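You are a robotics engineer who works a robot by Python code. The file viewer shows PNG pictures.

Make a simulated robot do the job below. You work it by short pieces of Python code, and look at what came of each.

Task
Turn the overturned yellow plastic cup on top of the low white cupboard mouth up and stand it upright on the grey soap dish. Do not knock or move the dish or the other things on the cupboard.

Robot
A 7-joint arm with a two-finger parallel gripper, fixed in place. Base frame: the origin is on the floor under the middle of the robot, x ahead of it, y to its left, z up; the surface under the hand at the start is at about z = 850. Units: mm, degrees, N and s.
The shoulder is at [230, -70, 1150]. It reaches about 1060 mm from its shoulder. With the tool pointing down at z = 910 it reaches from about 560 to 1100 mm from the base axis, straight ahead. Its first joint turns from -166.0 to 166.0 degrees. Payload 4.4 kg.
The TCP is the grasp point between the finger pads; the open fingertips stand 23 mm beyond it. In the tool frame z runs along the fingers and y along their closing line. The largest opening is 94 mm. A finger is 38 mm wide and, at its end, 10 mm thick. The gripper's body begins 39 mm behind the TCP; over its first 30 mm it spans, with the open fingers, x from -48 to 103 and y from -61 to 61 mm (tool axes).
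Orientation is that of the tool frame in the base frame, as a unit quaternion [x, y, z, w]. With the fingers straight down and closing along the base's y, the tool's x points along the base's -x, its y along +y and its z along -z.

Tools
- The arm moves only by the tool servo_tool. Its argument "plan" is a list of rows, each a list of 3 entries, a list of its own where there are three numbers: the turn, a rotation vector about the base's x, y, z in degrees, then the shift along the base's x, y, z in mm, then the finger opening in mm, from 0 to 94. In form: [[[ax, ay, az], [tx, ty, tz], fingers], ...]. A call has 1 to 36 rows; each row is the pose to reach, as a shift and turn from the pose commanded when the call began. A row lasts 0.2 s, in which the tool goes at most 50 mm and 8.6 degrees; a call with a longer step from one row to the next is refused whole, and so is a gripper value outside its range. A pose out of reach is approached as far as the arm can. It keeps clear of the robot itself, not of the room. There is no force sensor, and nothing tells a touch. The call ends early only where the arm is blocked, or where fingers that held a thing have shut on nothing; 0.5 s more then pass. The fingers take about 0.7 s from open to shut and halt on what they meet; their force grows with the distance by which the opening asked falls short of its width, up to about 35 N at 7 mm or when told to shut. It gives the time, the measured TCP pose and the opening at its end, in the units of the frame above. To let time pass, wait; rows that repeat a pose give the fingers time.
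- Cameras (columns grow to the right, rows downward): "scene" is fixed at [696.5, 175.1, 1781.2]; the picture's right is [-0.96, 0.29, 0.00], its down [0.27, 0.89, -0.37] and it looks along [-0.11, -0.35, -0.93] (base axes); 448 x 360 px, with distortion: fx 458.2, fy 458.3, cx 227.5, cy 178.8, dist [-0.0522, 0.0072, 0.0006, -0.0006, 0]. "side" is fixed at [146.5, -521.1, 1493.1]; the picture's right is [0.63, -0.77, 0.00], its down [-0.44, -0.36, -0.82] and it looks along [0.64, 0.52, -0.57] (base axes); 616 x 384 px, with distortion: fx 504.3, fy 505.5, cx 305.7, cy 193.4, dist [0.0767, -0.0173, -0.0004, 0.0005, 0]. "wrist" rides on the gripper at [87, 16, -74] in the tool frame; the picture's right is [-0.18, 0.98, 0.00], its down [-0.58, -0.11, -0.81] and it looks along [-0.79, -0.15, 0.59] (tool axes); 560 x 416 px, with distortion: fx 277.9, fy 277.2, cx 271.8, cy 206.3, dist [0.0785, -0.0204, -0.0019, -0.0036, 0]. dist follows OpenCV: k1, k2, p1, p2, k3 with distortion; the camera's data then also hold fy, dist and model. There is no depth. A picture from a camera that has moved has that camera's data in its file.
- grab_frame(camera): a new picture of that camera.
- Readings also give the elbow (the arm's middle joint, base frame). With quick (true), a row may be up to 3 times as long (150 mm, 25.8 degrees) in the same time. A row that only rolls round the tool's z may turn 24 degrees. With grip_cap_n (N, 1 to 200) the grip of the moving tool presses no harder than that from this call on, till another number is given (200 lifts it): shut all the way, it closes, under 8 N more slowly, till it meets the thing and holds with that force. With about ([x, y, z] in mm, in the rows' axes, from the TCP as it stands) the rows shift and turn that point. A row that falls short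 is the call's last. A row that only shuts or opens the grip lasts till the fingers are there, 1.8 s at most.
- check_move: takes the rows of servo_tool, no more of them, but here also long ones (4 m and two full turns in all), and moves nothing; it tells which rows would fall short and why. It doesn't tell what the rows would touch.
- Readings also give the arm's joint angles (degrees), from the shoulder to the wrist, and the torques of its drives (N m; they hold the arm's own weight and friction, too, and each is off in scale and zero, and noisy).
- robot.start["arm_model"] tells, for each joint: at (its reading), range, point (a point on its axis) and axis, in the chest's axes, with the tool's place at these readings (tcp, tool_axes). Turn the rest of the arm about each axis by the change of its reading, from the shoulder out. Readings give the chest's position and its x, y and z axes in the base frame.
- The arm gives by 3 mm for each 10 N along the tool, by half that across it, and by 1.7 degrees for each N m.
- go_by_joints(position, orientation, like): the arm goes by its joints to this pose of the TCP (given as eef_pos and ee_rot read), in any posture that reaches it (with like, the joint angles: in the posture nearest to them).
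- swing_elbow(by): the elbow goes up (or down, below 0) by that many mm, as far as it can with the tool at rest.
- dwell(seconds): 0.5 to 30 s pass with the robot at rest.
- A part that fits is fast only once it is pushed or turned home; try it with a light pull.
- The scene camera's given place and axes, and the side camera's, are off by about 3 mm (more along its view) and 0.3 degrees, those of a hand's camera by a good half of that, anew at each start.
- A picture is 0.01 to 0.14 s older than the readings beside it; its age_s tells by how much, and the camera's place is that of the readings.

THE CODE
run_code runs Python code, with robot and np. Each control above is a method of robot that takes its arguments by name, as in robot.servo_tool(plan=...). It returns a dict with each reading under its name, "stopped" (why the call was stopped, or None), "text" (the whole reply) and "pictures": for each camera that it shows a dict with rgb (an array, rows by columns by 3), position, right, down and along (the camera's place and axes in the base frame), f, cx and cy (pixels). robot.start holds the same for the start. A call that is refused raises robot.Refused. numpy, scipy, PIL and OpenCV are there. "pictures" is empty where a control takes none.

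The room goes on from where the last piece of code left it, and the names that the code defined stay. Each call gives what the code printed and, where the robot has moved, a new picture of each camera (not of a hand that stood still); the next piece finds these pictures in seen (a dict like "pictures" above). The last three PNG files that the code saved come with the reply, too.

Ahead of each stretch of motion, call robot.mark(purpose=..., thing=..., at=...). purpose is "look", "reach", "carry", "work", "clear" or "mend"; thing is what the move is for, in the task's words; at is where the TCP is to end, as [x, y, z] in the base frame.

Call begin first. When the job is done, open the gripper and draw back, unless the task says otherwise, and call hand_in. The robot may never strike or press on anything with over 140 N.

Request:
begin()

```text
The code runs in /workdir/runs/start0.
time: 0.0
eef_pos: [574.5, -189.7, 1218.9]
ee_rot: [0.0, 1.0, 0.0, 0.0]
grip_width: 93.9
joint angles: [16.2, -3.5, -2.8, 131.4, -0.2, 52.1, -18.9]
joint torques: [0.31, -12.17, -0.09, -9.7, 0.32, -0.06, -0.08]
elbow: [243.1, -75.4, 1618.4]
chest position: [230.9, -0.6, 1149.2]
chest axes: [[1.0, 0.0, -0.001], [0.0, 1.0, 0.0004], [0.001, -0.0004, 1.0]]
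at 0 s; pictures: scene, wrist, side
```

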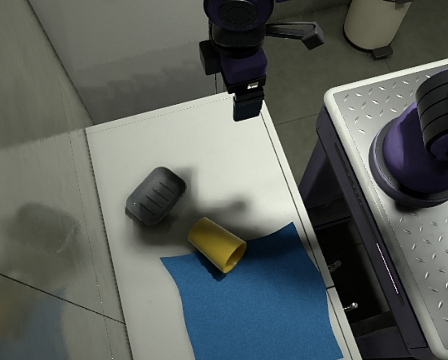

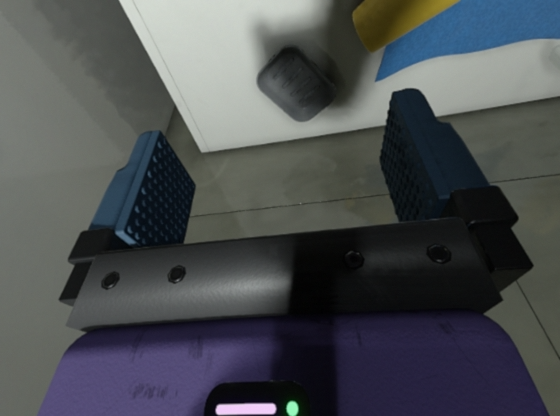

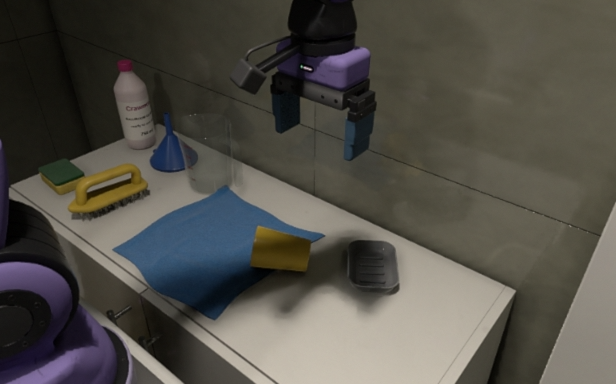

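```python
from PIL import Image
import cv2
print(robot.start.keys())
P=robot.start['pictures']
for k,v in P.items():
    print(k,{a:b for a,b in v.items() if a!='rgb'})
print(robot.start['arm_model'])
def crop(pic,box,s,name,gain=1):
    im=Image.fromarray(np.clip(pic['rgb'].astype(float)*gain,0,255).astype(np.uint8)).crop(box)
    im=im.resize((im.width*s,im.height*s),Image.BICUBIC); im.save(name)
crop(P['scene'],(110,150,270,290),7,'a.png',1.3)
crop(P['side'],(235,200,415,310),7,'b.png',1.5)
crop(P['wrist'],(240,0,480,140),5,'c.png',1.3)
```

```text
dict_keys(['stopped', 'text', 'time', 'eef_pos', 'ee_rot', 'grip_width', 'joint angles', 'joint torques', 'elbow', 'chest position', 'chest axes', 'pictures', 'arm_model'])
scene {'position': array([ 696.5,  175.1, 1781.2]), 'right': array([-0.9578,  0.2874,  0.    ]), 'down': array([ 0.267 ,  0.8899, -0.3697]), 'along': array([-0.1063, -0.3541, -0.9291]), 'f': 458.2, 'cx': 227.5, 'cy': 178.8, 'fy': 458.3, 'dist': array([-0.0522,  0.0072,  0.0006, -0.0006,  0.    ]), 'model': 'radial', 'age_s': 0.073}
wrist {'position': array([ 489.1, -174.2, 1291.6]), 'right': array([ 1.851e-01,  9.827e-01, -6.000e-04]), 'down': array([ 0.581 , -0.109 ,  0.8066]), 'along': array([ 0.7926, -0.1495, -0.5911]), 'f': 277.9, 'cx': 271.8, 'cy': 206.3, 'fy': 277.2, 'dist': array([ 0.0785, -0.0204, -0.0019, -0.0036,  0.    ]), 'model': 'radial', 'age_s': 0.055}
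side {'position': array([ 146.5, -521.1, 1493.1]), 'right': array([ 0.6344, -0.773 ,  0.    ]), 'down': array([-0.4379, -0.3594, -0.8241]), 'along': array([ 0.637 ,  0.5228, -0.5665]), 'f': 504.3, 'cx': 305.7, 'cy': 193.4, 'fy': 505.5, 'dist': array([ 0.0767, -0.0173, -0.0004,  0.0005,  0.    ]), 'model': 'radial', 'age_s': 0.112}
{'at': [16.19, -3.51, -2.82, 131.44, -0.22, 52.06, -18.87], 'range': [[-164.0, 164.0], [-84.0, 118.0], [-147.0, 147.0], [2.0, 147.0], [-164.0, 164.0], [-115.0, 115.0], [-172.0, 172.0]], 'point': [[-1.0, -69.6, -159.4], [-1.2, -69.6, 0.6], [-9.5, -67.1, 140.2], [10.4, -75.1, 468.7], [133.6, -117.3, 420.4], [343.6, -189.1, 247.7], [343.7, -189.1, 177.7]], 'axis': [[0.001, -0.0004, -1.0], [0.2789, 0.9603, -0.0001], [-0.0597, 0.0174, 0.9981], [0.3257, 0.9455, 0.003], [0.7469, -0.2553, -0.614], [0.3234, 0.9463, -0.0001], [0.0011, -0.0004, -1.0]], 'slides': [False, False, False, False, False, False, False], 'tcp': [343.8, -189.2, 70.7], 'tool_axes': [[-1.0, 0.0, -0.0011], [0.0, 1.0, -0.0004], [0.0011, -0.0004, -1.0]]}
at 0 s; pictures: a.png, b.png, c.png
```

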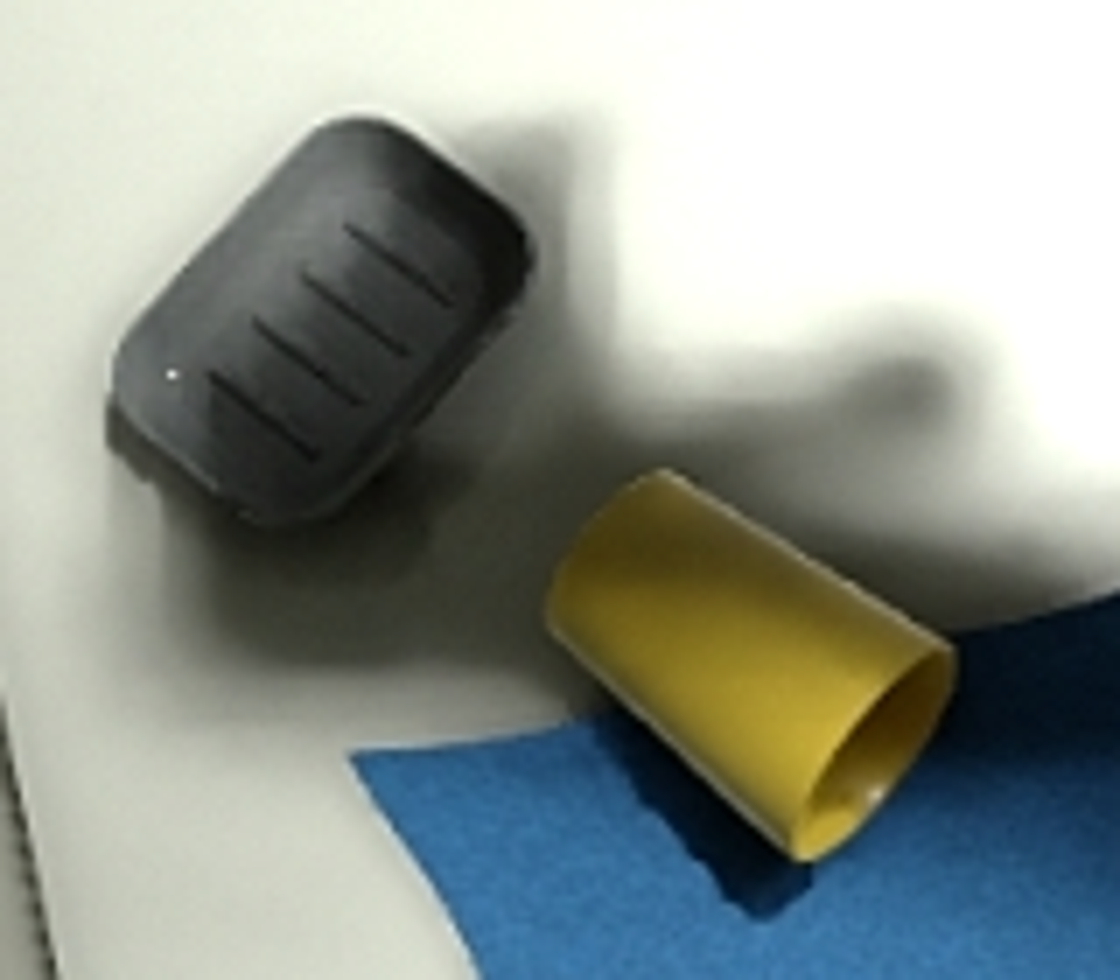

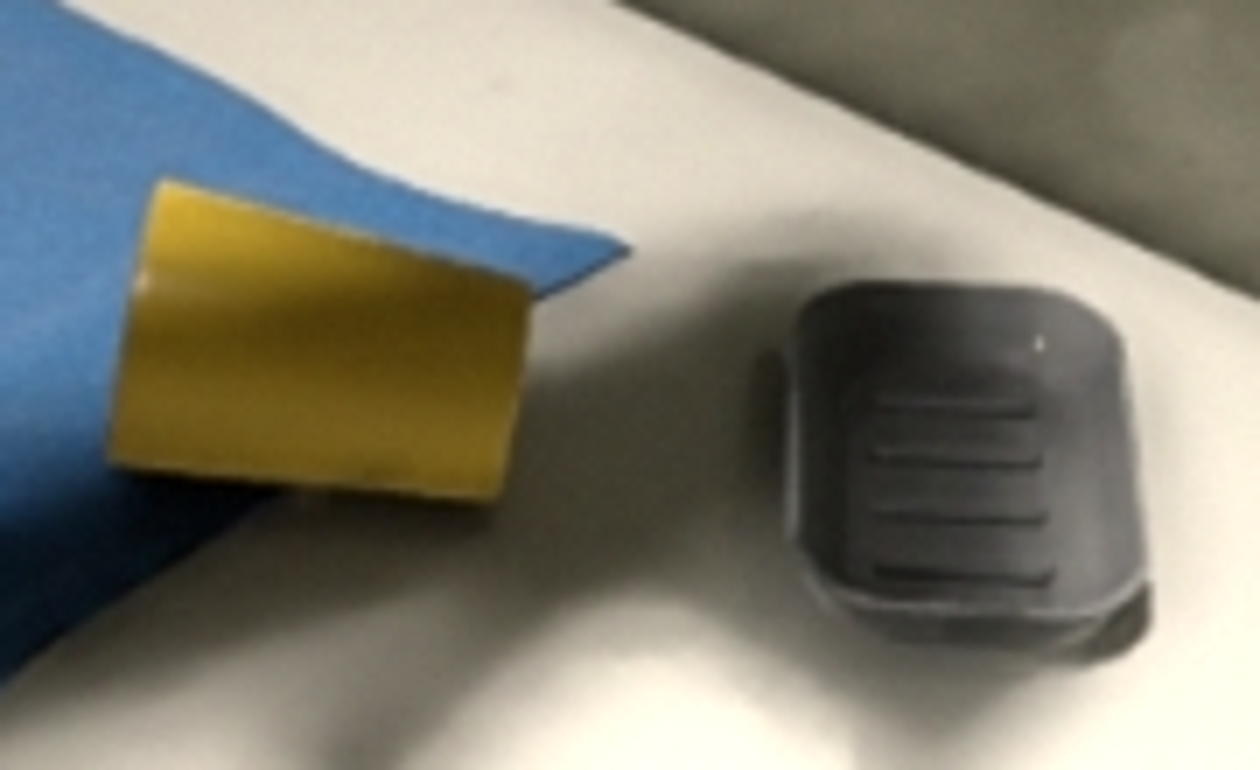

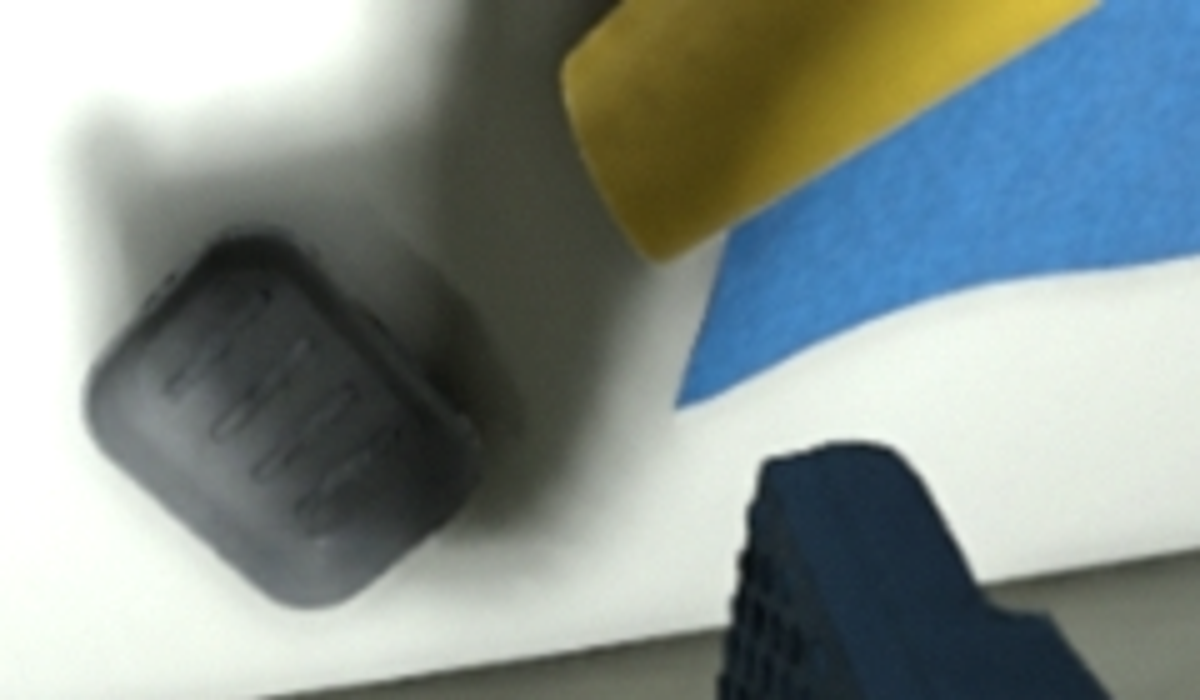

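```python
from scipy.spatial.transform import Rotation as R
from scipy.optimize import least_squares
def Kof(c): return np.array([[c['f'],0,c['cx']],[0,c['fy'],c['cy']],[0,0,1.]])
def Rof(c): return np.array([c['right'],c['down'],c['along']])
def proj(c,X):
    X=np.atleast_2d(X).astype(float); Y=(X-c['position'])@Rof(c).T
    p,_=cv2.projectPoints(Y,np.zeros(3),np.zeros(3),Kof(c),np.array(c['dist'],float)); return p.reshape(-1,2)
def ray(c,uv):
    n=cv2.undistortPoints(np.array([[uv]],float),Kof(c),np.array(c['dist'],float))[0,0]
    d=np.array([n[0],n[1],1])@Rof(c); return d/np.linalg.norm(d)
def onz(c,uv,z):
    d=ray(c,uv); return c['position']+d*(z-c['position'][2])/d[2]
def tri(*obs):
    A=np.zeros((3,3));b=np.zeros(3)
    for c,uv in obs:
        d=ray(c,uv);M=np.eye(3)-np.outer(d,d);A+=M;b+=M@c['position']
    X=np.linalg.solve(A,b); return X.round(1),[ (proj(c,X)[0]-uv).round(1) for c,uv in obs]
np.set_printoptions(suppress=True,precision=3)
def avg(cam,n=6):
    fr=[robot.grab_frame(camera=cam)['pictures'][cam] for i in range(n)]
    c=dict(fr[-1]); c['rgb']=np.mean([f['rgb'].astype(float) for f in fr],0); return c
S0,D0,W0=avg('scene'),avg('side'),avg('wrist')
a=lambda x,y:(110+(x+.5)/7-.5,150+(y+.5)/7-.5)
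b=lambda x,y:(235+(x+.5)/7-.5,200+(y+.5)/7-.5)
c=lambda x,y:(240+(x+.5)/5-.5,0+(y+.5)/5-.5)
print('cloth corner',tri((S0,a(349,752)),(D0,b(636,247)),(W0,c(675,410))))
print('cloth corner',tri((S0,a(349,752)),(D0,b(636,247))))
print('cloth corner2',tri((S0,(293,222)),(D0,(215,319))))
print('cupboard corner',tri((S0,(85,128)),(D0,(515,291)),(W0,(202,153))))
for uv in [(85,128),(138,359),(259,92),(361,359)]: print(uv,onz(S0,uv,850))
for uv in [(515,291),(10,187),(160,125),(210,185),(172,162),(140,146),(110,208)]: print(uv,onz(D0,uv,850))
crop(S0,(0,0,448,360),3,'a.png',1.3)
crop(D0,(0,0,616,384),2,'b.png',1.6)
crop(W0,(0,0,560,416),2,'c.png',1.3)
```

```text
cloth corner (array([773.1, -54.9, 853.5]), [array([-0.1, -0.6]), array([-1.1,  1.4]), array([0.5, 2.2])])
cloth corner (array([774.3, -54.5, 855.5]), [array([-0.8, -0.4]), array([-0.9,  0.2])])
cloth corner2 (array([488.7, -46. , 855.8]), [array([-1. , -0.4]), array([-1.4,  0.2])])
cupboard corner (array([ 869. , -396.8,  848.1]), [array([-0.4, -0.3]), array([-1. ,  0.6]), array([-0. ,  0.4])])
(85, 128) [ 867.833 -394.594  850.   ]
(138, 359) [859.538 125.186 850.   ]
(259, 92) [ 454.698 -370.525  850.   ]
(361, 359) [451.872 248.498 850.   ]
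(515, 291) [ 869.332 -397.998  850.   ]
(10, 187) [468.473 600.591 850.   ]
(160, 125) [871.406 597.402 850.   ]
(210, 185) [756.224 264.18  850.   ]
(172, 162) [766.045 412.955 850.   ]
(140, 146) [764.71  539.755 850.   ]
(110, 208) [561.507 360.988 850.   ]
at 0 s; pictures: a.png, b.png, c.png
```

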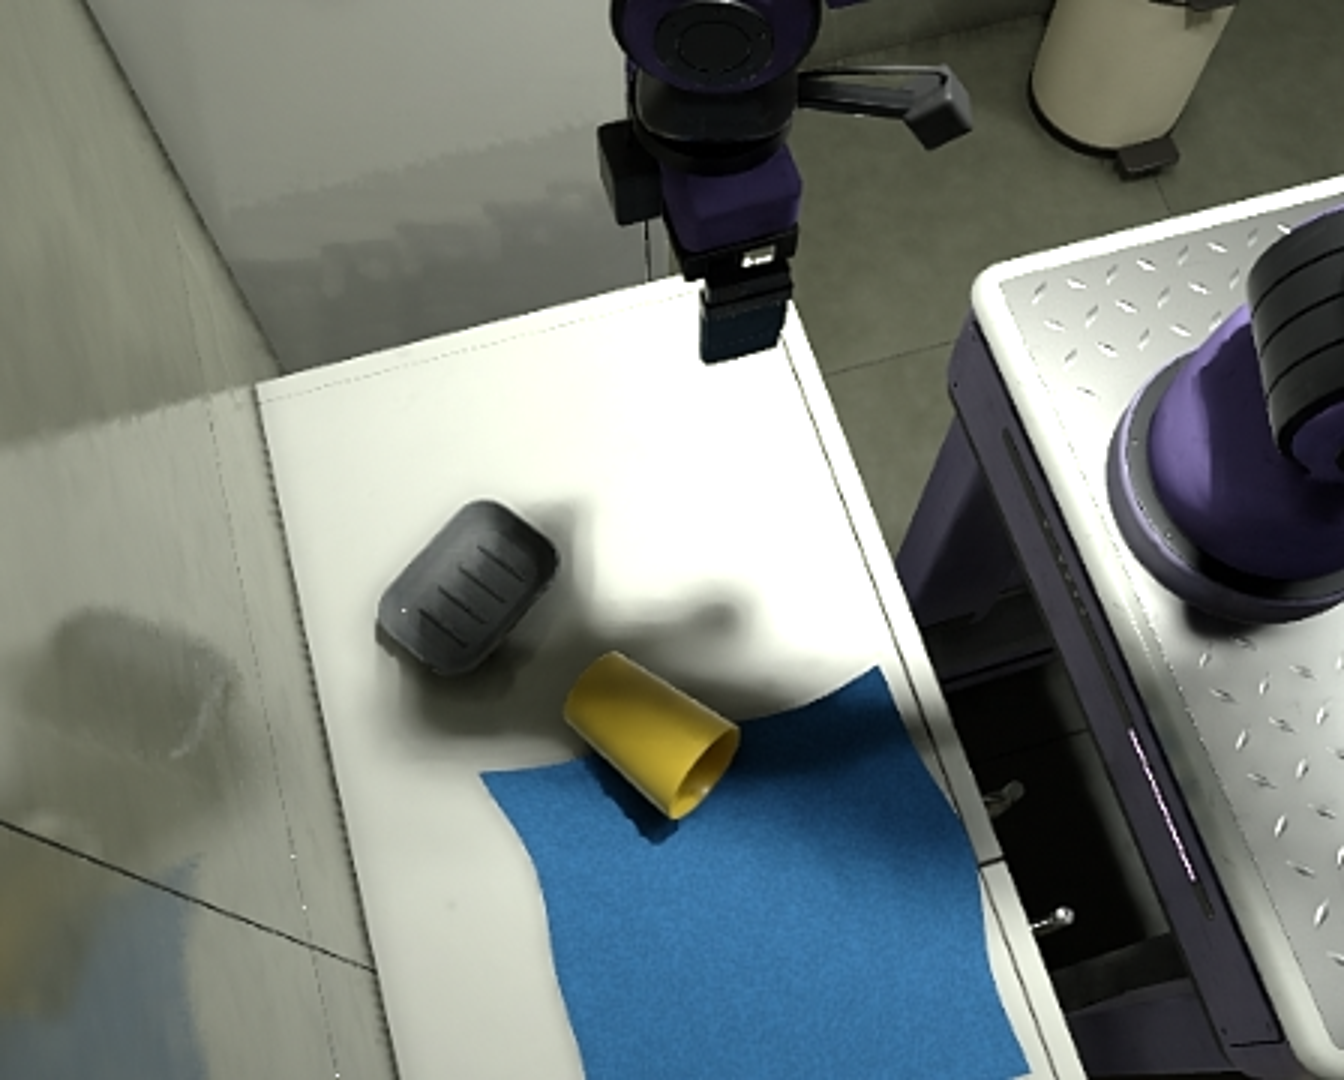

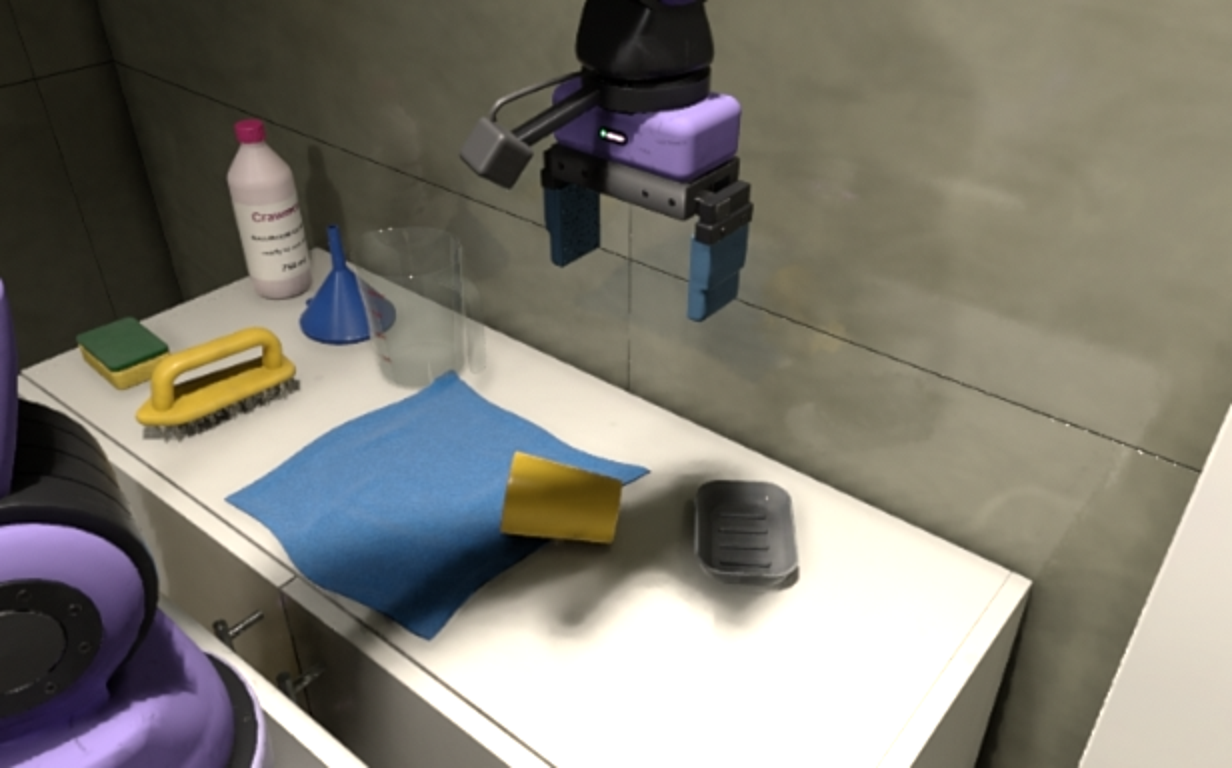

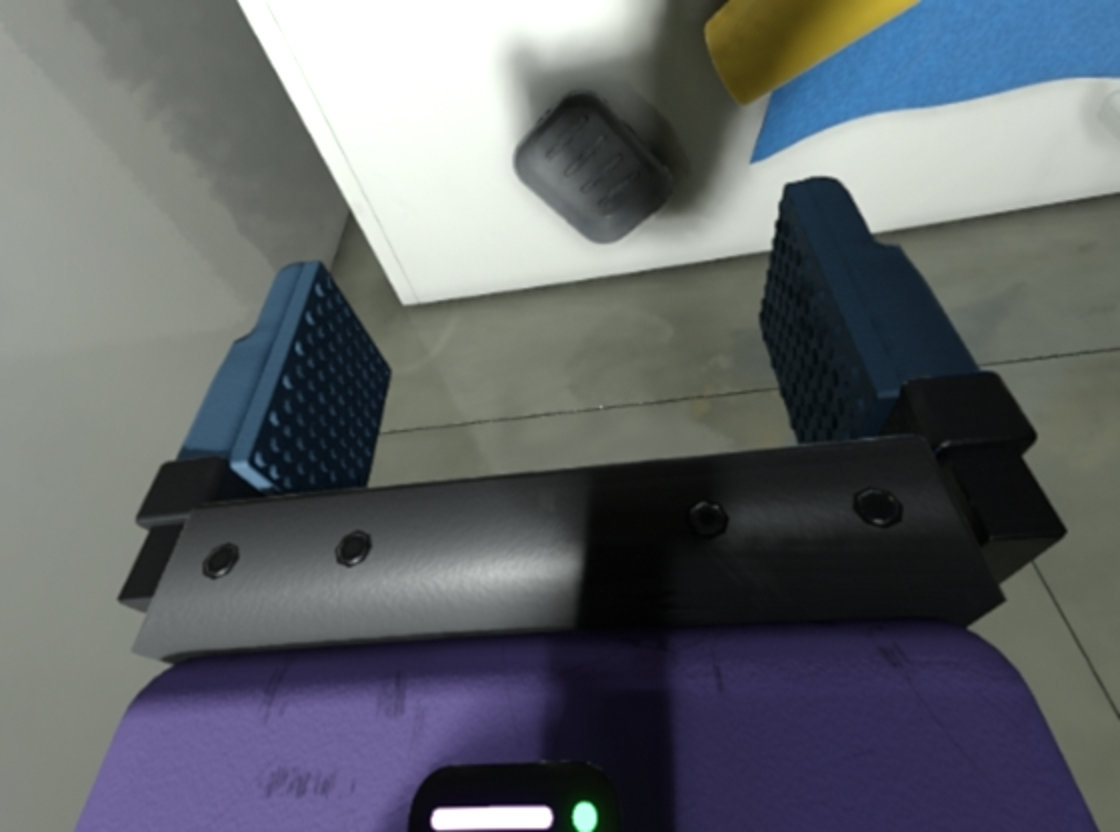

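```python
from scipy.spatial import ConvexHull
from PIL import ImageDraw
def cupmask(c,box,s=6):
    im=cv2.resize(c['rgb'].astype(np.float32)[box[1]:box[3],box[0]:box[2]],None,fx=s,fy=s,interpolation=cv2.INTER_CUBIC)
    return im
def circ(C,ax,r,n=72):
    ax=ax/np.linalg.norm(ax); u=np.cross(ax,[0,0,1.]) if abs(ax[2])<.9 else np.cross(ax,[1.,0,0]); u/=np.linalg.norm(u); v=np.cross(ax,u)
    t=np.linspace(0,2*np.pi,n,endpoint=False); return C+r*(np.outer(np.cos(t),u)+np.outer(np.sin(t),v))
def hulld(pts,q):
    h=ConvexHull(pts); return (q@h.equations[:,:2].T+h.equations[:,2]).max(1)
obs={'S':(S0,np.array([a(*p) for p in [(667,467),(750,520),(850,583),(945,641),(957,670),(940,730),(890,805),(840,850),(805,862),(780,845),(700,771),(620,695),(552,632),(547,600),(570,545),(620,490)]])),
'D':(D0,np.array([b(*p) for p in [(160,177),(250,201),(350,230),(450,259),(533,285),(523,380),(498,499),(400,493),(300,484),(200,473),(108,464),(120,370),(139,270)]])),
'W':(W0,np.array([c(*p) for p in [(620,3),(565,60),(562,90),(590,170),(630,238),(662,264),(730,228),(850,158),(1000,68),(1095,8)]]))}
def res(p,keys):
    B,M=p[:3],p[3:6]; ax=M-B; X=np.vstack([circ(B,ax,p[6]),circ(M,ax,p[7])]); o=[]
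    for i,k in enumerate(keys):
        cc,q=obs[k]; o.append(hulld(proj(cc,X)+p[8+2*i:10+2*i],q)/.3)
    o.append(p[8:]/2.5)
    return np.concatenate(o)
for keys in ['SD','SDW']:
    r=least_squares(res,np.r_[690,-80,880,630,-10,885,27,33,np.zeros(2*len(keys))],args=(keys,))
    p=r.x; print(p,r.cost,np.linalg.norm(p[3:6]-p[:3]),(p[3:6]-p[:3])/np.linalg.norm(p[3:6]-p[:3]))
cup=p.copy()
crop(S0,(115,155,195,235),12,'a.png',2.2)
crop(D0,(335,230,410,305),13,'b.png',2.5)
crop(W0,(250,38,345,130),11,'c.png',2.2)
```

```text
[686.069 -85.287 875.845 630.611  -3.032 893.424  28.92   37.206   1.48
   0.686  -0.455  -1.136] 11.85415423179855 100.74932100459856 [-0.55   0.816  0.174]
[685.098 -84.253 874.067 629.255  -2.311 891.298  29.137  37.205   0.817
   0.244   0.197  -2.14    0.087  -2.837] 17.68659781840272 100.64725576830536 [-0.555  0.814  0.171]
at 0 s; pictures: a.png, b.png, c.png
```

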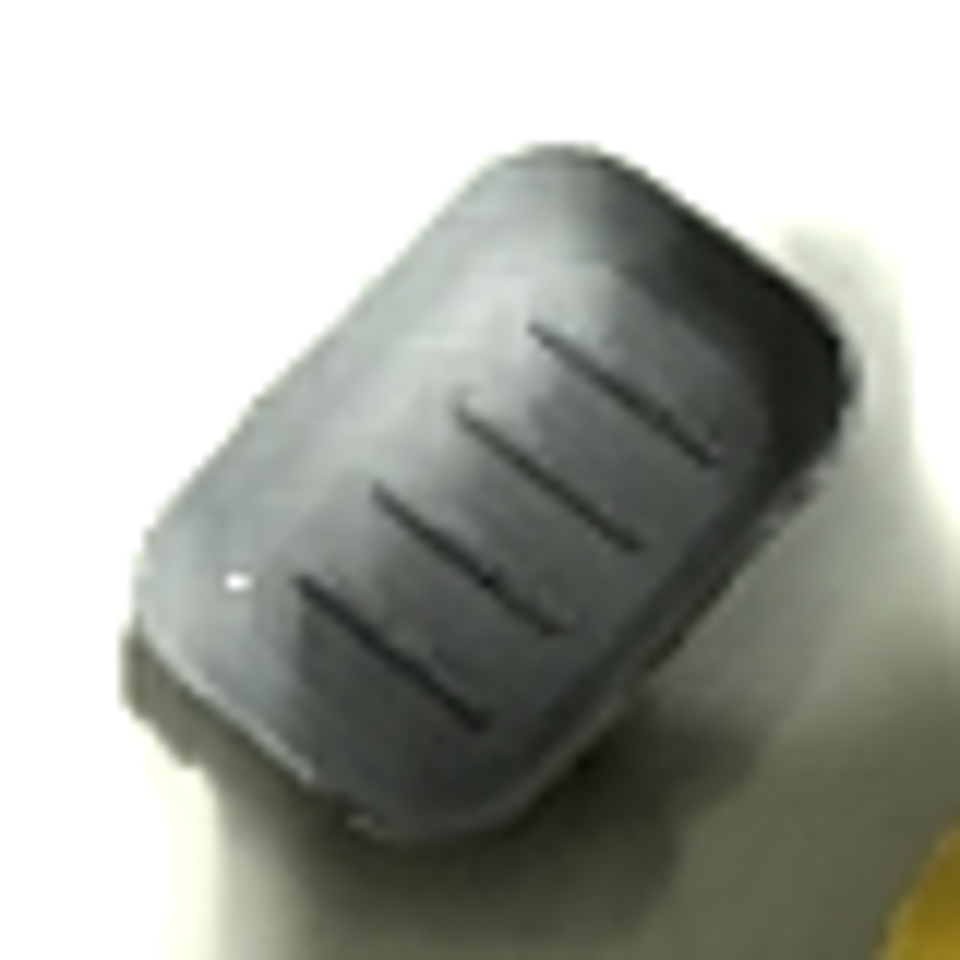

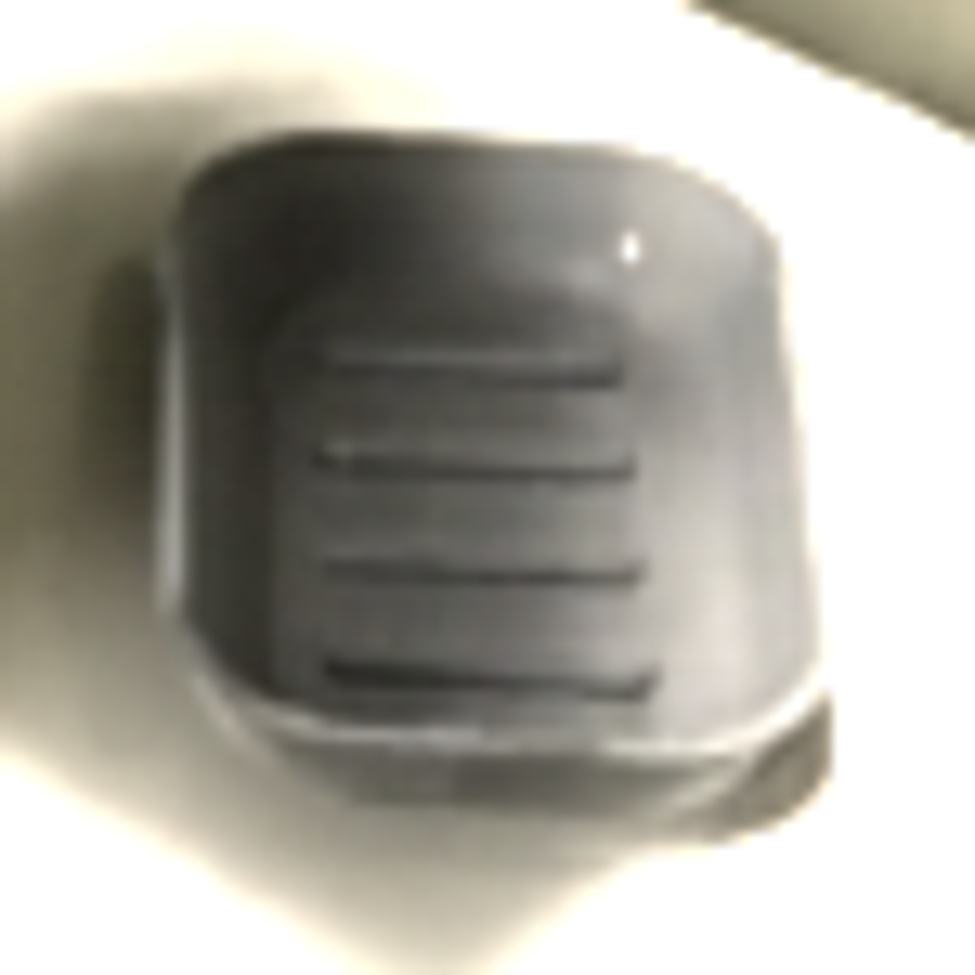

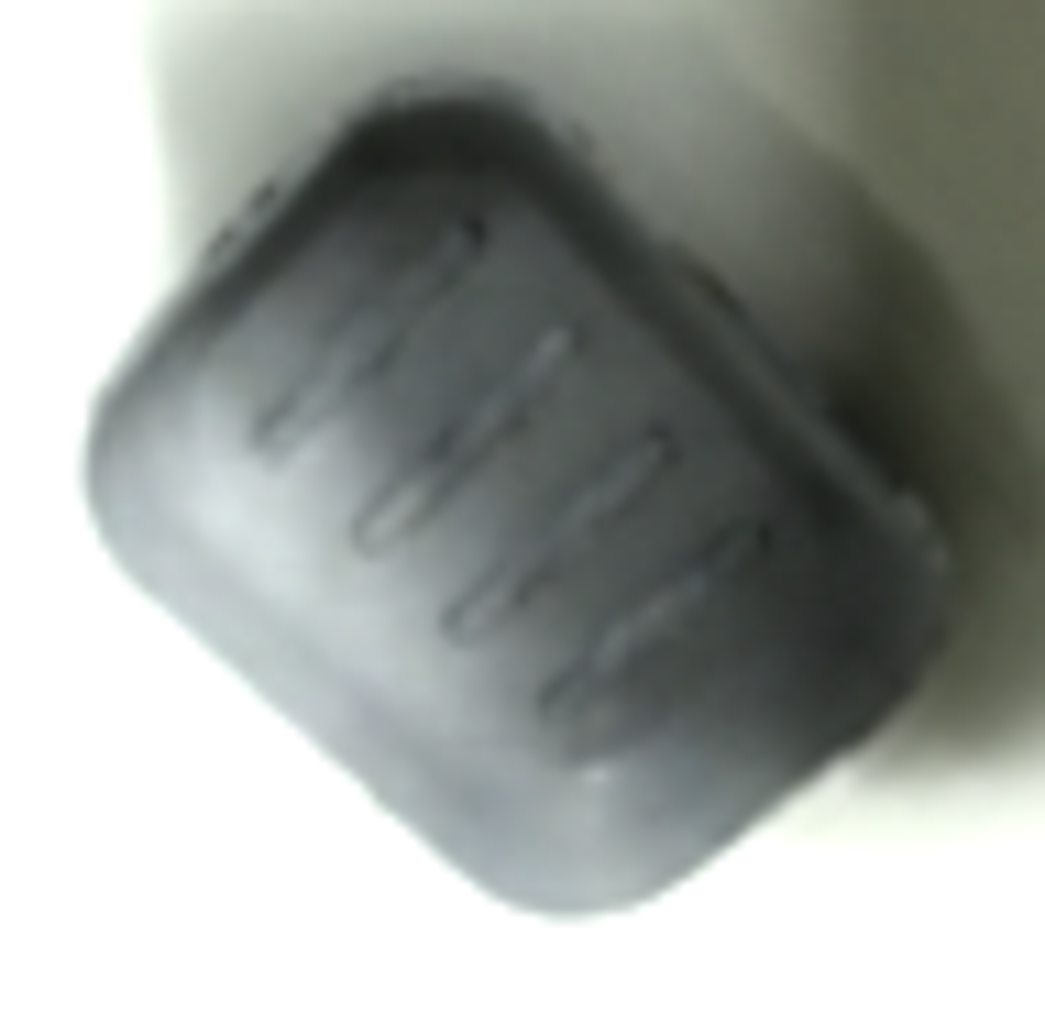

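```python
a2=lambda x,y:(115+(x+.5)/12-.5,155+(y+.5)/12-.5)
b2=lambda x,y:(335+(x+.5)/13-.5,230+(y+.5)/13-.5)
c2=lambda x,y:(250+(x+.5)/11-.5,38+(y+.5)/11-.5)
ribS=[((530,315),(720,455)),((450,395),(645,542)),((372,478),(567,628)),((295,568),(492,720))]
ribD=[((658,675),(325,660)),((645,562),(322,555)),((636,458),(318,445)),((625,365),(322,355))]
ribW=[((262,450),(480,222)),((365,548),(570,332)),((455,638),(672,437)),((548,722),(765,525))]
al=[]
for s,d,w in zip(ribS,ribD,ribW):
    for i in (0,1):
        t=tri((S0,a2(*s[i])),(D0,b2(*d[i])),(W0,c2(*w[i]))); print(t); al.append(t[0])
print(np.mean(al,0))
def rrect(p,n=12):
    x,y,z,th,L,Wd,r=p; o=[]
    for k,(sx,sy) in enumerate([(1,1),(-1,1),(-1,-1),(1,-1)]):
        t=np.linspace(0,np.pi/2,n)+k*np.pi/2
        o.append(np.c_[sx*(L/2-r)+r*np.cos(t),sy*(Wd/2-r)+r*np.sin(t),0*t])
    return R.from_euler('z',th,degrees=True).apply(np.vstack(o))+[x,y,z]
dob={'S':(S0,np.array([a2(*p) for p in [(560,145),(620,157),(700,213),(800,288),(850,350),(855,400),(740,570),(640,690),(520,810),(420,843),(300,780),(200,700),(135,600),(150,535),(250,410),(380,270),(480,172)]])),
'D':(D0,np.array([b2(*p) for p in [(300,133),(450,135),(620,148),(720,180),(778,250),(800,450),(820,640),(790,715),(700,755),(500,750),(300,730),(200,670),(160,590),(160,400),(170,220),(220,160)]])),
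'W':(W0,np.array([c2(*p) for p in [(450,75),(380,92),(250,210),(120,355),(83,460),(120,570),(300,730),(480,885),(570,918),(660,895),(800,795),(930,660),(948,570),(900,490),(720,305),(530,105)]]))}
def res2(p):
    X=rrect(p[:7]);o=[]
    for i,k in enumerate('SDW'):
        cc,q=dob[k];o.append(hulld(proj(cc,X)+p[7+2*i:9+2*i],q)/.3)
    o.append(p[7:]/2);return np.concatenate(o)
r=least_squares(res2,np.r_[750,-190,875,35,120,85,20,np.zeros(6)]);print(r.x,r.cost);dish=r.x
# tall cabinet at right
for uv in [(616,201),(540,384)]:
    d=ray(D0,uv); print(uv,d,[ (D0['position']+d*(x-146.5)/d[0]).round() for x in (300,400,500,870)])
for uv in [(27,0),(60,62),(93,121)]:
    d=ray(S0,uv); print(uv,[ (S0['position']+d*(x-696.5)/d[0]).round() for x in (870,880)])
print(tri((W0,(174,106)),(S0,(93,121))))
for uv in [(174,106),(165,135)]:
    d=ray(W0,uv); print(uv,[ (W0['position']+d*(x-489.1)/d[0]).round() for x in (870,880)])
```

```text
(array([ 734.6, -216.9,  856.4]), [array([ 0.1, -0.5]), array([-1.3,  1.5]), array([0.5, 2.5])])
(array([ 708.2, -181. ,  856.9]), [array([ 0.1, -0.6]), array([-1.1,  1.4]), array([0.8, 2.4])])
(array([ 751.6, -204.7,  857.7]), [array([ 0.4, -0.2]), array([-1. ,  1.4]), array([0.2, 2.5])])
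(array([ 725.2, -169.4,  856.6]), [array([-0. , -0.8]), array([-0.8,  1.5]), array([1.2, 2. ])])
(array([ 768.4, -193. ,  858.1]), [array([ 0.4, -0.2]), array([-0.9,  1.4]), array([0.3, 2.4])])
(array([ 742.3, -156.9,  857.9]), [array([ 0. , -0.6]), array([-0.9,  1.4]), array([0.8, 2. ])])
(array([ 785.6, -180.6,  857. ]), [array([ 0.4, -0.1]), array([-0.8,  1.2]), array([0.1, 2. ])])
(array([ 759.6, -144.8,  856. ]), [array([-0.2, -0.6]), array([-1.3,  1.4]), array([0.3, 2. ])])
[ 746.938 -180.912  857.075]
[ 748.28  -183.365  869.463   35.194  123.694   87.321   25.087    0.648
    1.15    -1.009   -2.728    1.099   -2.167] 17.506977353068347
(616, 201) [ 0.867  0.046 -0.496] [array([ 300., -513., 1405.]), array([ 400., -508., 1348.]), array([ 500., -502., 1291.]), array([ 870., -482., 1079.])]
(540, 384) [ 0.659  0.035 -0.751] [array([ 300., -513., 1318.]), array([ 400., -508., 1204.]), array([ 500., -503., 1090.]), array([ 870., -483.,  669.])]
(27, 0) [array([ 870., -502., 1147.]), array([ 880., -541., 1111.])]
(60, 62) [array([ 870., -495.,  971.]), array([ 880., -534.,  924.])]
(93, 121) [array([ 870., -497.,  706.]), array([ 880., -536.,  644.])]
(array([ 873.7, -511.9,  659.3]), [array([-3.8,  3.1]), array([2.3, 4.1])])
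(174, 106) [array([ 870., -501.,  654.]), array([ 880., -509.,  637.])]
(165, 135) [array([ 870., -499.,  767.]), array([ 880., -508.,  753.])]
at 0 s; pictures: none, as the robot has not moved
```

```python
from scipy.spatial.transform import Slerp
def unit(v): v=np.array(v,float); return v/np.linalg.norm(v)
Z=np.array([0,0,1.])
def grasp_pose(B,M,phi=24,d=38,z0=13):
    ax=unit(M-B); n=unit(Z-ax*ax[2]); f=np.radians(phi)
    zt=-np.sin(f)*ax-np.cos(f)*n; xt=np.cos(f)*ax-np.sin(f)*n; yt=np.cross(zt,xt)
    return M-d*ax-z0*zt, R.from_matrix(np.c_[xt,yt,zt])
def place_rot(psi,phi):
    hh=np.array([np.cos(np.radians(psi)),np.sin(np.radians(psi)),0]); f=np.radians(phi)
    zt=np.cos(f)*hh-np.sin(f)*Z; xt=np.sin(f)*hh+np.cos(f)*Z
    return R.from_matrix(np.c_[xt,np.cross(zt,xt),zt])
def rows(poses,p0,R0):
    return [[(Rk*R0.inv()).as_rotvec(degrees=True).tolist(),(np.array(pk)-p0).tolist(),float(g)] for pk,Rk,g in poses]
def ease(t): return t*t*(3-2*t)
def seg(p0,R0,p1,R1,n,g):
    sl=Slerp([0,1],R.concatenate([R0,R1])); return [(p0+(p1-p0)*ease(t),sl(ease(t)),g) for t in np.arange(1,n+1)/n]
B0=np.array([685.5,-84.5,878.]);M0=np.array([630,-2.5,895.])
pg,Rg=grasp_pose(B0,M0); print(pg,Rg.as_matrix())
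pc=np.array(robot.start['eef_pos']);Rc=R.from_quat(robot.start['ee_rot'])
pre=pg-80*Rg.apply(Z)
Bt=Rg.inv().apply(B0-pg);Mt=Rg.inv().apply(M0-pg);print(Bt,Mt)
for psi in (40,60,80,95):
    Rp=place_rot(psi,24); pp=np.array([747.5,-182,857])-Rp.apply(Bt)
    ps=seg(pc,Rc,pre,Rg,12,94)+[(pg,Rg,94),(pg+60*Z,Rg,94)]+seg(pg+60*Z,Rg,pp+50*Z,Rp,18,94)+[(pp,Rp,94),(pp-80*Rp.apply(Z),Rp,94)]
    r=robot.check_move(plan=rows(ps,pc,Rc)); print(psi,pp,np.degrees((Rp*Rg.inv()).magnitude()),r['text'])
print(r.keys())
```

```text
[649.198 -30.864 901.169] [[-0.543  0.828  0.138]
 [ 0.803  0.561 -0.204]
 [-0.246 -0.    -0.969]]
[-57.065  -0.     38.407] [34.715 -0.    -2.456]
40 [ 738.402 -189.634  924.753] 110.8064381405727 every row is in reach
60 [ 741.562 -192.285  924.753] 99.20437137794278 every row is in reach
80 [ 745.438 -193.696  924.753] 89.74276844006494 every row is in reach
95 [ 748.535 -193.831  924.753] 84.52205931478169 every row is in reach
dict_keys(['stopped', 'text', 'every row is in reach', 'pictures'])
at 0 s; pictures: scene, wrist, side
```

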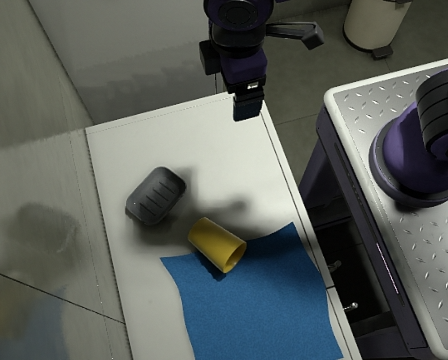

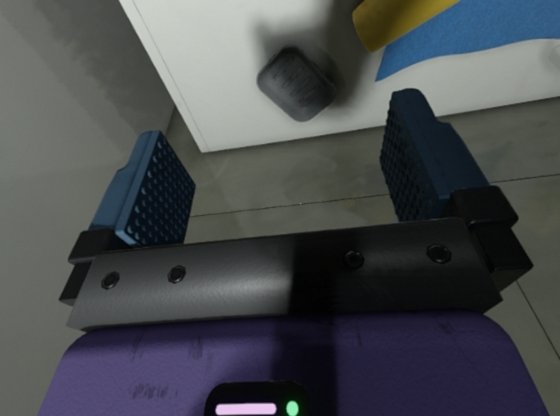

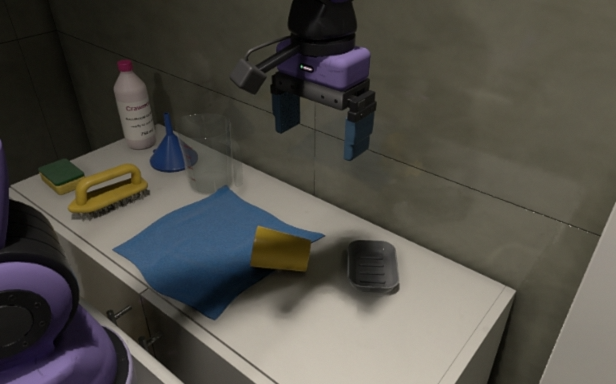

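```python
AM=robot.start['arm_model'];CP=np.array(robot.start['chest position']);CA=np.array(robot.start['chest axes'])
def fk(q):
    Rm=np.eye(3);t=np.zeros(3);pts=[];axs=[]
    for i in range(7):
        p=np.array(AM['point'][i]);ax=unit(AM['axis'][i])
        pts.append(CP+CA.T@(Rm@p+t));axs.append(CA.T@Rm@ax)
        Ri=R.from_rotvec(ax*np.radians(q[i]-AM['at'][i])).as_matrix()
        t=Rm@(p-Ri@p)+t;Rm=Rm@Ri
    return CP+CA.T@(Rm@AM['tcp']+t),R.from_matrix(CA.T@Rm@np.array(AM['tool_axes']).T),np.array(pts),np.array(axs)
def ik(q,p,Rt):
    q=np.array(q,float)
    for _ in range(60):
        pp,RR,pts,axs=fk(q);e=np.r_[(p-pp)/1000,(Rt*RR.inv()).as_rotvec()]
        J=np.vstack([np.cross(axs,(pp-pts)/1000).T,axs.T]);dq=J.T@np.linalg.solve(J@J.T+1e-5*np.eye(6),e)
        q+=np.degrees(dq)*min(1,.05/(np.abs(dq).max()+1e-9))
    return q
for psi in (55,75,90):
    Rp=place_rot(psi,24); pp=np.array([747.5,-182,857])-Rp.apply(Bt)
    ps=seg(pc,Rc,pre,Rg,12,94)+[(pg,Rg,94),(pg+60*Z,Rg,94)]+seg(pg+60*Z,Rg,pp+50*Z,Rp,18,94)+[(pp,Rp,94),(pp-80*Rp.apply(Z),Rp,94)]
    q=robot.start['joint angles']
    for i,(p,Rk,g) in enumerate(ps):
        q=ik(q,p,Rk)
        if i in(12,20,24,28,32,33): o=fk(q);print(psi,i,q.round(),'elbow',o[2][3].round(),'wrist',o[2][5].round())
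```

```text
55 12 [-29.  42. -21. 136. -23.  -1.  93.] elbow [ 534.   84. 1471.] wrist [ 625.    5. 1073.]
55 20 [ 33.  36.  30. 133. -11.   9.  79.] elbow [ 493. -217. 1508.] wrist [ 654. -127. 1136.]
55 24 [ 66.  55.  54. 128.  -2.  13.  74.] elbow [ 423. -418. 1397.] wrist [ 658. -243. 1103.]
55 28 [ 79.  72.  64. 123.   5.  15.  74.] elbow [ 352. -505. 1274.] wrist [ 651. -310. 1060.]
55 32 [ 81.  82.  62. 120.   4.  15.  72.] elbow [ 341. -523. 1194.] wrist [ 648. -324.  997.]
55 33 [ 89.  77.  63. 122.   4.  23.  72.] elbow [ 273. -529. 1232.] wrist [ 606. -384. 1029.]
75 12 [-29.  42. -21. 136. -23.  -1.  93.] elbow [ 534.   84. 1471.] wrist [ 625.    5. 1073.]
75 20 [ 33.  36.  30. 131.  -9.  15.  71.] elbow [ 497. -217. 1505.] wrist [ 670. -129. 1137.]
75 24 [ 61.  53.  50. 122.   3.  28.  62.] elbow [ 448. -393. 1409.] wrist [ 695. -252. 1105.]
75 28 [ 71.  66.  56. 115.  12.  37.  60.] elbow [ 405. -471. 1316.] wrist [ 702. -331. 1061.]
75 32 [ 72.  75.  54. 111.  13.  38.  58.] elbow [ 406. -492. 1251.] wrist [ 703. -350.  997.]
75 33 [ 77.  71.  54. 108.  12.  48.  59.] elbow [ 363. -499. 1282.] wrist [ 684. -420. 1029.]
90 12 [-29.  42. -21. 136. -23.  -1.  93.] elbow [ 534.   84. 1471.] wrist [ 625.    5. 1073.]
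90 20 [ 31.  36.  28. 129.  -8.  20.  67.] elbow [ 502. -212. 1503.] wrist [ 682. -127. 1138.]
90 24 [ 55.  51.  45. 118.   4.  38.  55.] elbow [ 473. -367. 1418.] wrist [ 723. -252. 1107.]
90 28 [ 63.  63.  49. 108.  13.  52.  53.] elbow [ 451. -437. 1338.] wrist [ 744. -335. 1062.]
90 32 [ 63.  71.  47. 104.  14.  54.  52.] elbow [ 459. -458. 1278.] wrist [ 748. -356.  997.]
90 33 [67. 68. 47. 98. 13. 64. 52.] elbow [ 433. -465. 1298.] wrist [ 748. -429. 1029.]
at 0 s; pictures: none, as the robot has not moved
```

```python
def grasp_pose(B,M,phi=24,xm=40,zm=0):
    ax=unit(M-B); n=unit(Z-ax*ax[2]); f=np.radians(phi)
    zt=-np.sin(f)*ax-np.cos(f)*n; xt=np.cos(f)*ax-np.sin(f)*n; yt=np.cross(zt,xt)
    return M-xm*xt-zm*zt, R.from_matrix(np.c_[xt,yt,zt])
def bez(cp,t):
    cp=[np.array(x,float) for x in cp]
    while len(cp)>1: cp=[u*(1-t)+v*t for u,v in zip(cp,cp[1:])]
    return cp[0]
def go(ps,**kw):
    global pc,Rc,last
    last=robot.servo_tool(plan=rows(ps,pc,Rc),**kw); pc,Rc=np.array(ps[-1][0]),ps[-1][1]
    print(last['stopped'],last['text']); print('cmd',pc,Rc.as_quat()); return last
pg,Rg=grasp_pose(B0,M0); zt=Rg.apply(Z); pre=pg-65*zt
sl=Slerp([0,1],R.concatenate([Rc,Rg]))
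ps=[(bez([pc,pre-90*zt,pre],ease(t)),sl(ease(t)),94) for t in np.arange(1,13)/12]
q=robot.start['joint angles']
for p,Rk,g in ps:q=ik(q,p,Rk)
print('min-norm prediction',q.round())
robot.mark(purpose='reach',thing='yellow plastic cup',at=pg.round(1).tolist())
go(ps)
S1,D1,W1=avg('scene'),avg('side'),avg('wrist')
crop(W1,(100,0,460,260),3,'c.png',1.5)
```

```text
min-norm prediction [-31.  31. -21. 138. -20.   8.  89.]
None time: 3.4
eef_pos: [643.7, -21.1, 969.6]
ee_rot: [0.463, 0.878, -0.056, 0.108]
grip_width: 93.9
joint angles: [-30.0, 30.9, -20.2, 137.9, -20.7, 8.1, 89.0]
joint torques: [0.69, -23.11, -2.06, -3.3, 0.2, -0.07, -0.02]
elbow: [472.8, 53.0, 1530.5]
joints allow a turn about the tool's z of: [170.0, -310.0]
chest position: [231.1, -0.2, 1149.1]
chest axes: [[1.0, 0.0, -0.0013], [0.0, 1.0, 0.0], [0.0013, 0.0, 1.0]]
cmd [642.757 -21.348 967.849] [ 0.465  0.876 -0.058  0.11 ]
at 3 s; pictures: scene, wrist, side, c.png
```

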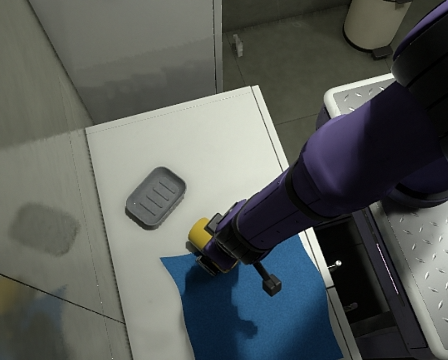

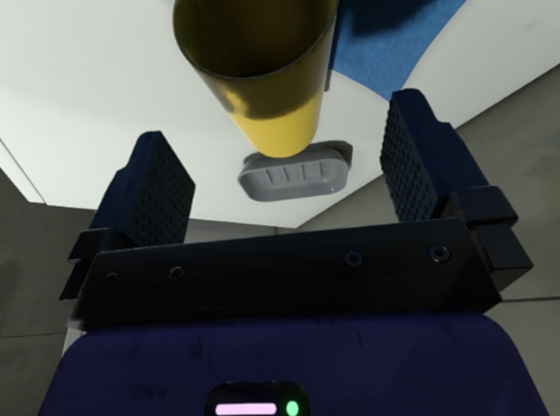

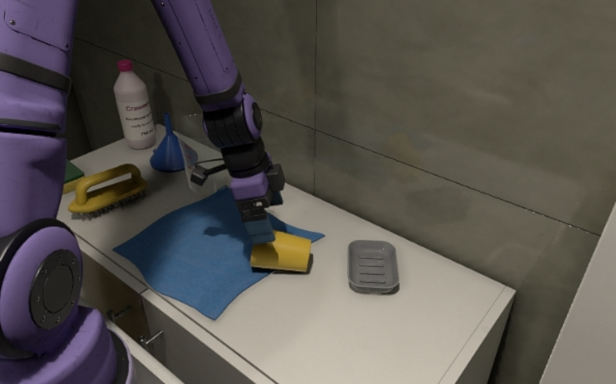

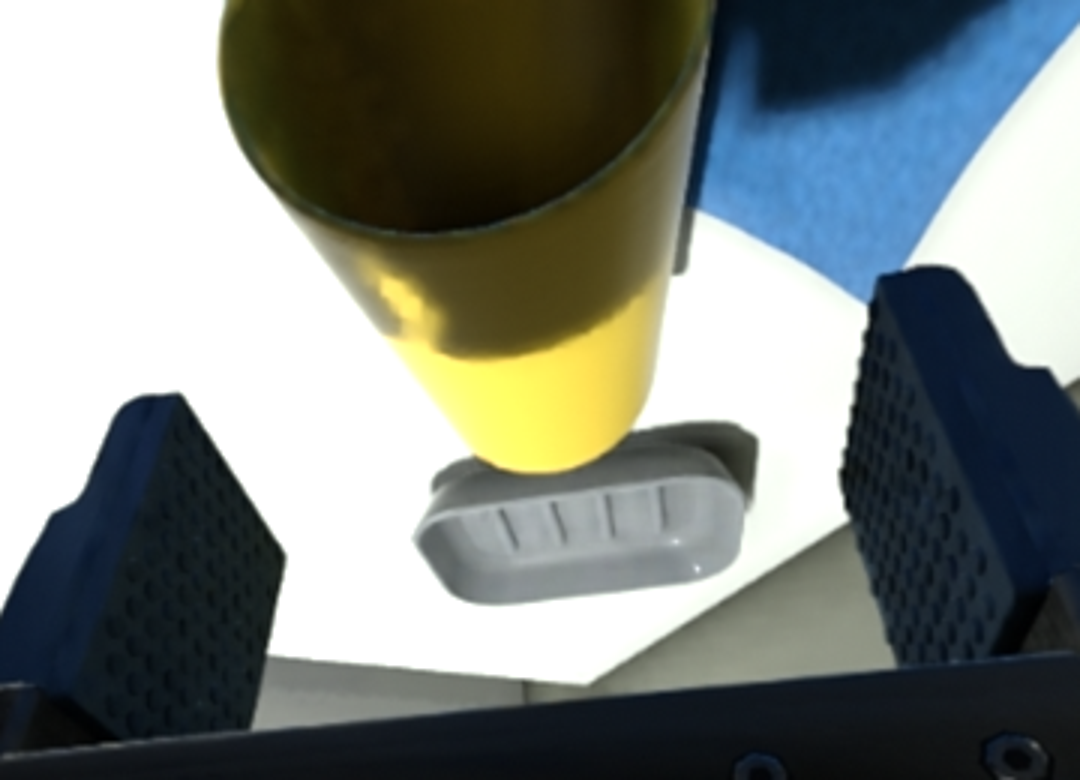

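```python
w1=lambda x,y:(100+(x+.5)/3-.5,(y+.5)/3-.5)
obs['W1']=(W1,np.array([w1(*p) for p in [(224,5),(219,60),(227,120),(262,180),(320,255),(385,337),(440,407),(480,457),(540,473),(600,457),(640,412),(656,365),(673,260),(695,130),(713,10)]]))
rimW1=np.array([w1(*p) for p in [(300,207),(350,229),(420,238),(490,230),(560,203),(620,159),(670,100)]])
rimS0=np.array([a(*p) for p in [(800,805),(835,735),(885,680)]])
dob['W1']=(W1,np.array([w1(*p) for p in [(415,538),(432,515),(480,502),(580,487),(680,474),(725,480),(745,505),(740,550),(715,575),(600,593),(500,605),(455,595),(432,567)]]))
def adj(cc,e):
    o=dict(cc);Rm=Rof(cc);o['position']=cc['position']+Rm.T@e[:3]
    Rn=R.from_rotvec(e[3:],degrees=True).as_matrix()@Rm;o['right'],o['down'],o['along']=Rn;return o
ptobs=[{'S':a(349,752),'D':b(636,247),'W':c(675,410)},
       {'S':(255/3-.33,384/3-.33),'D':(1033/2-.25,581/2-.25),'W':(403/2-.25,306/2-.25),'W1':w1(588,685)},
       {'S':(878/3-.33,665/3-.33),'D':(430/2-.25,640/2-.25)}]
ribW1=[w1(520,547),w1(566,542),w1(613,535),w1(661,529)]
for s,d,w,ww in zip(ribS,ribD,ribW,ribW1):
    ptobs.append({'S':a2(*s[0]),'D':b2(*d[0]),'W':c2(*w[0]),'W1':ww}); ptobs.append({'S':a2(*s[1]),'D':b2(*d[1]),'W':c2(*w[1])})
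def cams(p): return {'S':adj(S0,p[0:6]),'D':adj(D0,p[6:12]),'W':adj(W0,p[12:18]+p[18:24]),'W1':adj(W1,p[12:18])}
def resB(p):
    C=cams(p);cu=p[24:32];di=p[32:39];X=p[39:].reshape(-1,3);o=[]
    o+= [p[0:6]/[2.5,2.5,4,.25,.25,.25],p[6:12]/[2.5,2.5,4,.25,.25,.25],p[12:18]/[1.5,1.5,2,.2,.2,.2],p[18:24]/[.7,.7,.7,.15,.15,.15]]
    ax=cu[3:6]-cu[:3];rim=circ(cu[3:6],ax,cu[7]);Xc=np.vstack([circ(cu[:3],ax,cu[6]),rim]);Xd=rrect(di)
    for k in C:
        o+=[hulld(proj(C[k],Xc),obs[k][1])/.5,hulld(proj(C[k],Xd),dob[k][1])/.5]
    o+=[hulld(proj(C['W1'],rim),rimW1)/.5,hulld(proj(C['S'],rim),rimS0)/.8]
    for x,ob in zip(X,ptobs):
        for k,uv in ob.items(): o.append((proj(C[k],x)[0]-uv)/.6)
    return np.concatenate(o)
x0=np.r_[np.zeros(24),cup[:8],dish[:7],np.ravel([[773,-55,853],[869,-397,850],[489,-46,855]]+[list(v) for v in al])]
rb=least_squares(resB,x0,x_scale='jac',diff_step=None);pb=rb.x
sd=np.sqrt(np.diag(np.linalg.inv(rb.jac.T@rb.jac)))
print(rb.cost,len(rb.fun));print(pb[:24].reshape(4,6));print('cup',pb[24:32],sd[24:32],np.linalg.norm(pb[27:30]-pb[24:27]),unit(pb[27:30]-pb[24:27]));print('dish',pb[32:39],sd[32:39]);print(pb[39:].reshape(-1,3),pb[48:].reshape(-1,3).mean(0))
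def overlay(cc,box,s,name,curves,gain=1.4):
    im=Image.fromarray(np.clip(cc['rgb'].astype(float)*gain,0,255).astype(np.uint8)).crop(box);im=im.resize((im.width*s,im.height*s),Image.BICUBIC);dr=ImageDraw.Draw(im)
    for X in curves:
        for u,v in (proj(cc,X)-box[:2]+.5)*s-.5: dr.ellipse([u-1.5,v-1.5,u+1.5,v+1.5],fill='red')
    im.save(name)
pm=np.array(last['eef_pos']);Rm=R.from_quat(last['ee_rot'])
fing=lambda w:np.array([[sx*19,sy*w/2,z] for sx in(-1,1) for sy in(-1,1) for z in(23,0,-23,-39)])
cu=pb[24:32];ax=cu[3:6]-cu[:3];cur=[circ(cu[:3],ax,cu[6]),circ(cu[3:6],ax,cu[7]),rrect(pb[32:39]),pm+Rm.apply(fing(94))]
overlay(adj(W1,pb[12:18]),(0,0,560,330),2,'a.png',cur,2)
overlay(adj(D1,pb[6:12]),(180,120,420,310),5,'b.png',cur,1.6)
print([ (lambda d:(S1['position']+d*(-499-175.1)/d[1]).round())(ray(S1,uv)) for uv in [(223,90),(222,2)]])
```

```text
55.76825873292117 224
[[ 0.107 -0.172  3.361 -0.199  0.109  0.018]
 [ 0.763  1.252 -1.897  0.314 -0.066  0.043]
 [-1.03   1.138 -0.444 -0.145  0.294  0.083]
 [ 0.035  0.405  0.249  0.27  -0.028  0.013]]
cup [684.152 -88.046 874.546 628.649  -6.042 889.466  28.869  37.16 ] [1.061 1.305 1.72  1.088 1.25  1.731 0.239 0.282] 100.13937897683408 [-0.554  0.819  0.149]
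dish [ 747.538 -184.877  868.726   35.328  123.471   87.731   25.351] [1.122 1.347 1.785 0.389 0.609 0.526 0.852]
[[ 773.809  -58.919  849.768]
 [ 870.811 -403.758  845.414]
 [ 487.178  -51.983  850.493]
 [ 736.398 -221.34   851.944]
 [ 708.852 -185.455  852.93 ]
 [ 753.11  -208.994  853.046]
 [ 725.94  -174.01   852.935]
 [ 769.982 -197.281  852.948]
 [ 743.151 -161.291  854.151]
 [ 786.507 -185.081  853.084]
 [ 760.52  -149.088  852.197]] [ 748.057 -185.318  852.904]
[array([ 507., -499.,  690.]), array([ 506., -499., 1029.])]
at 3 s; pictures: a.png, b.png
```

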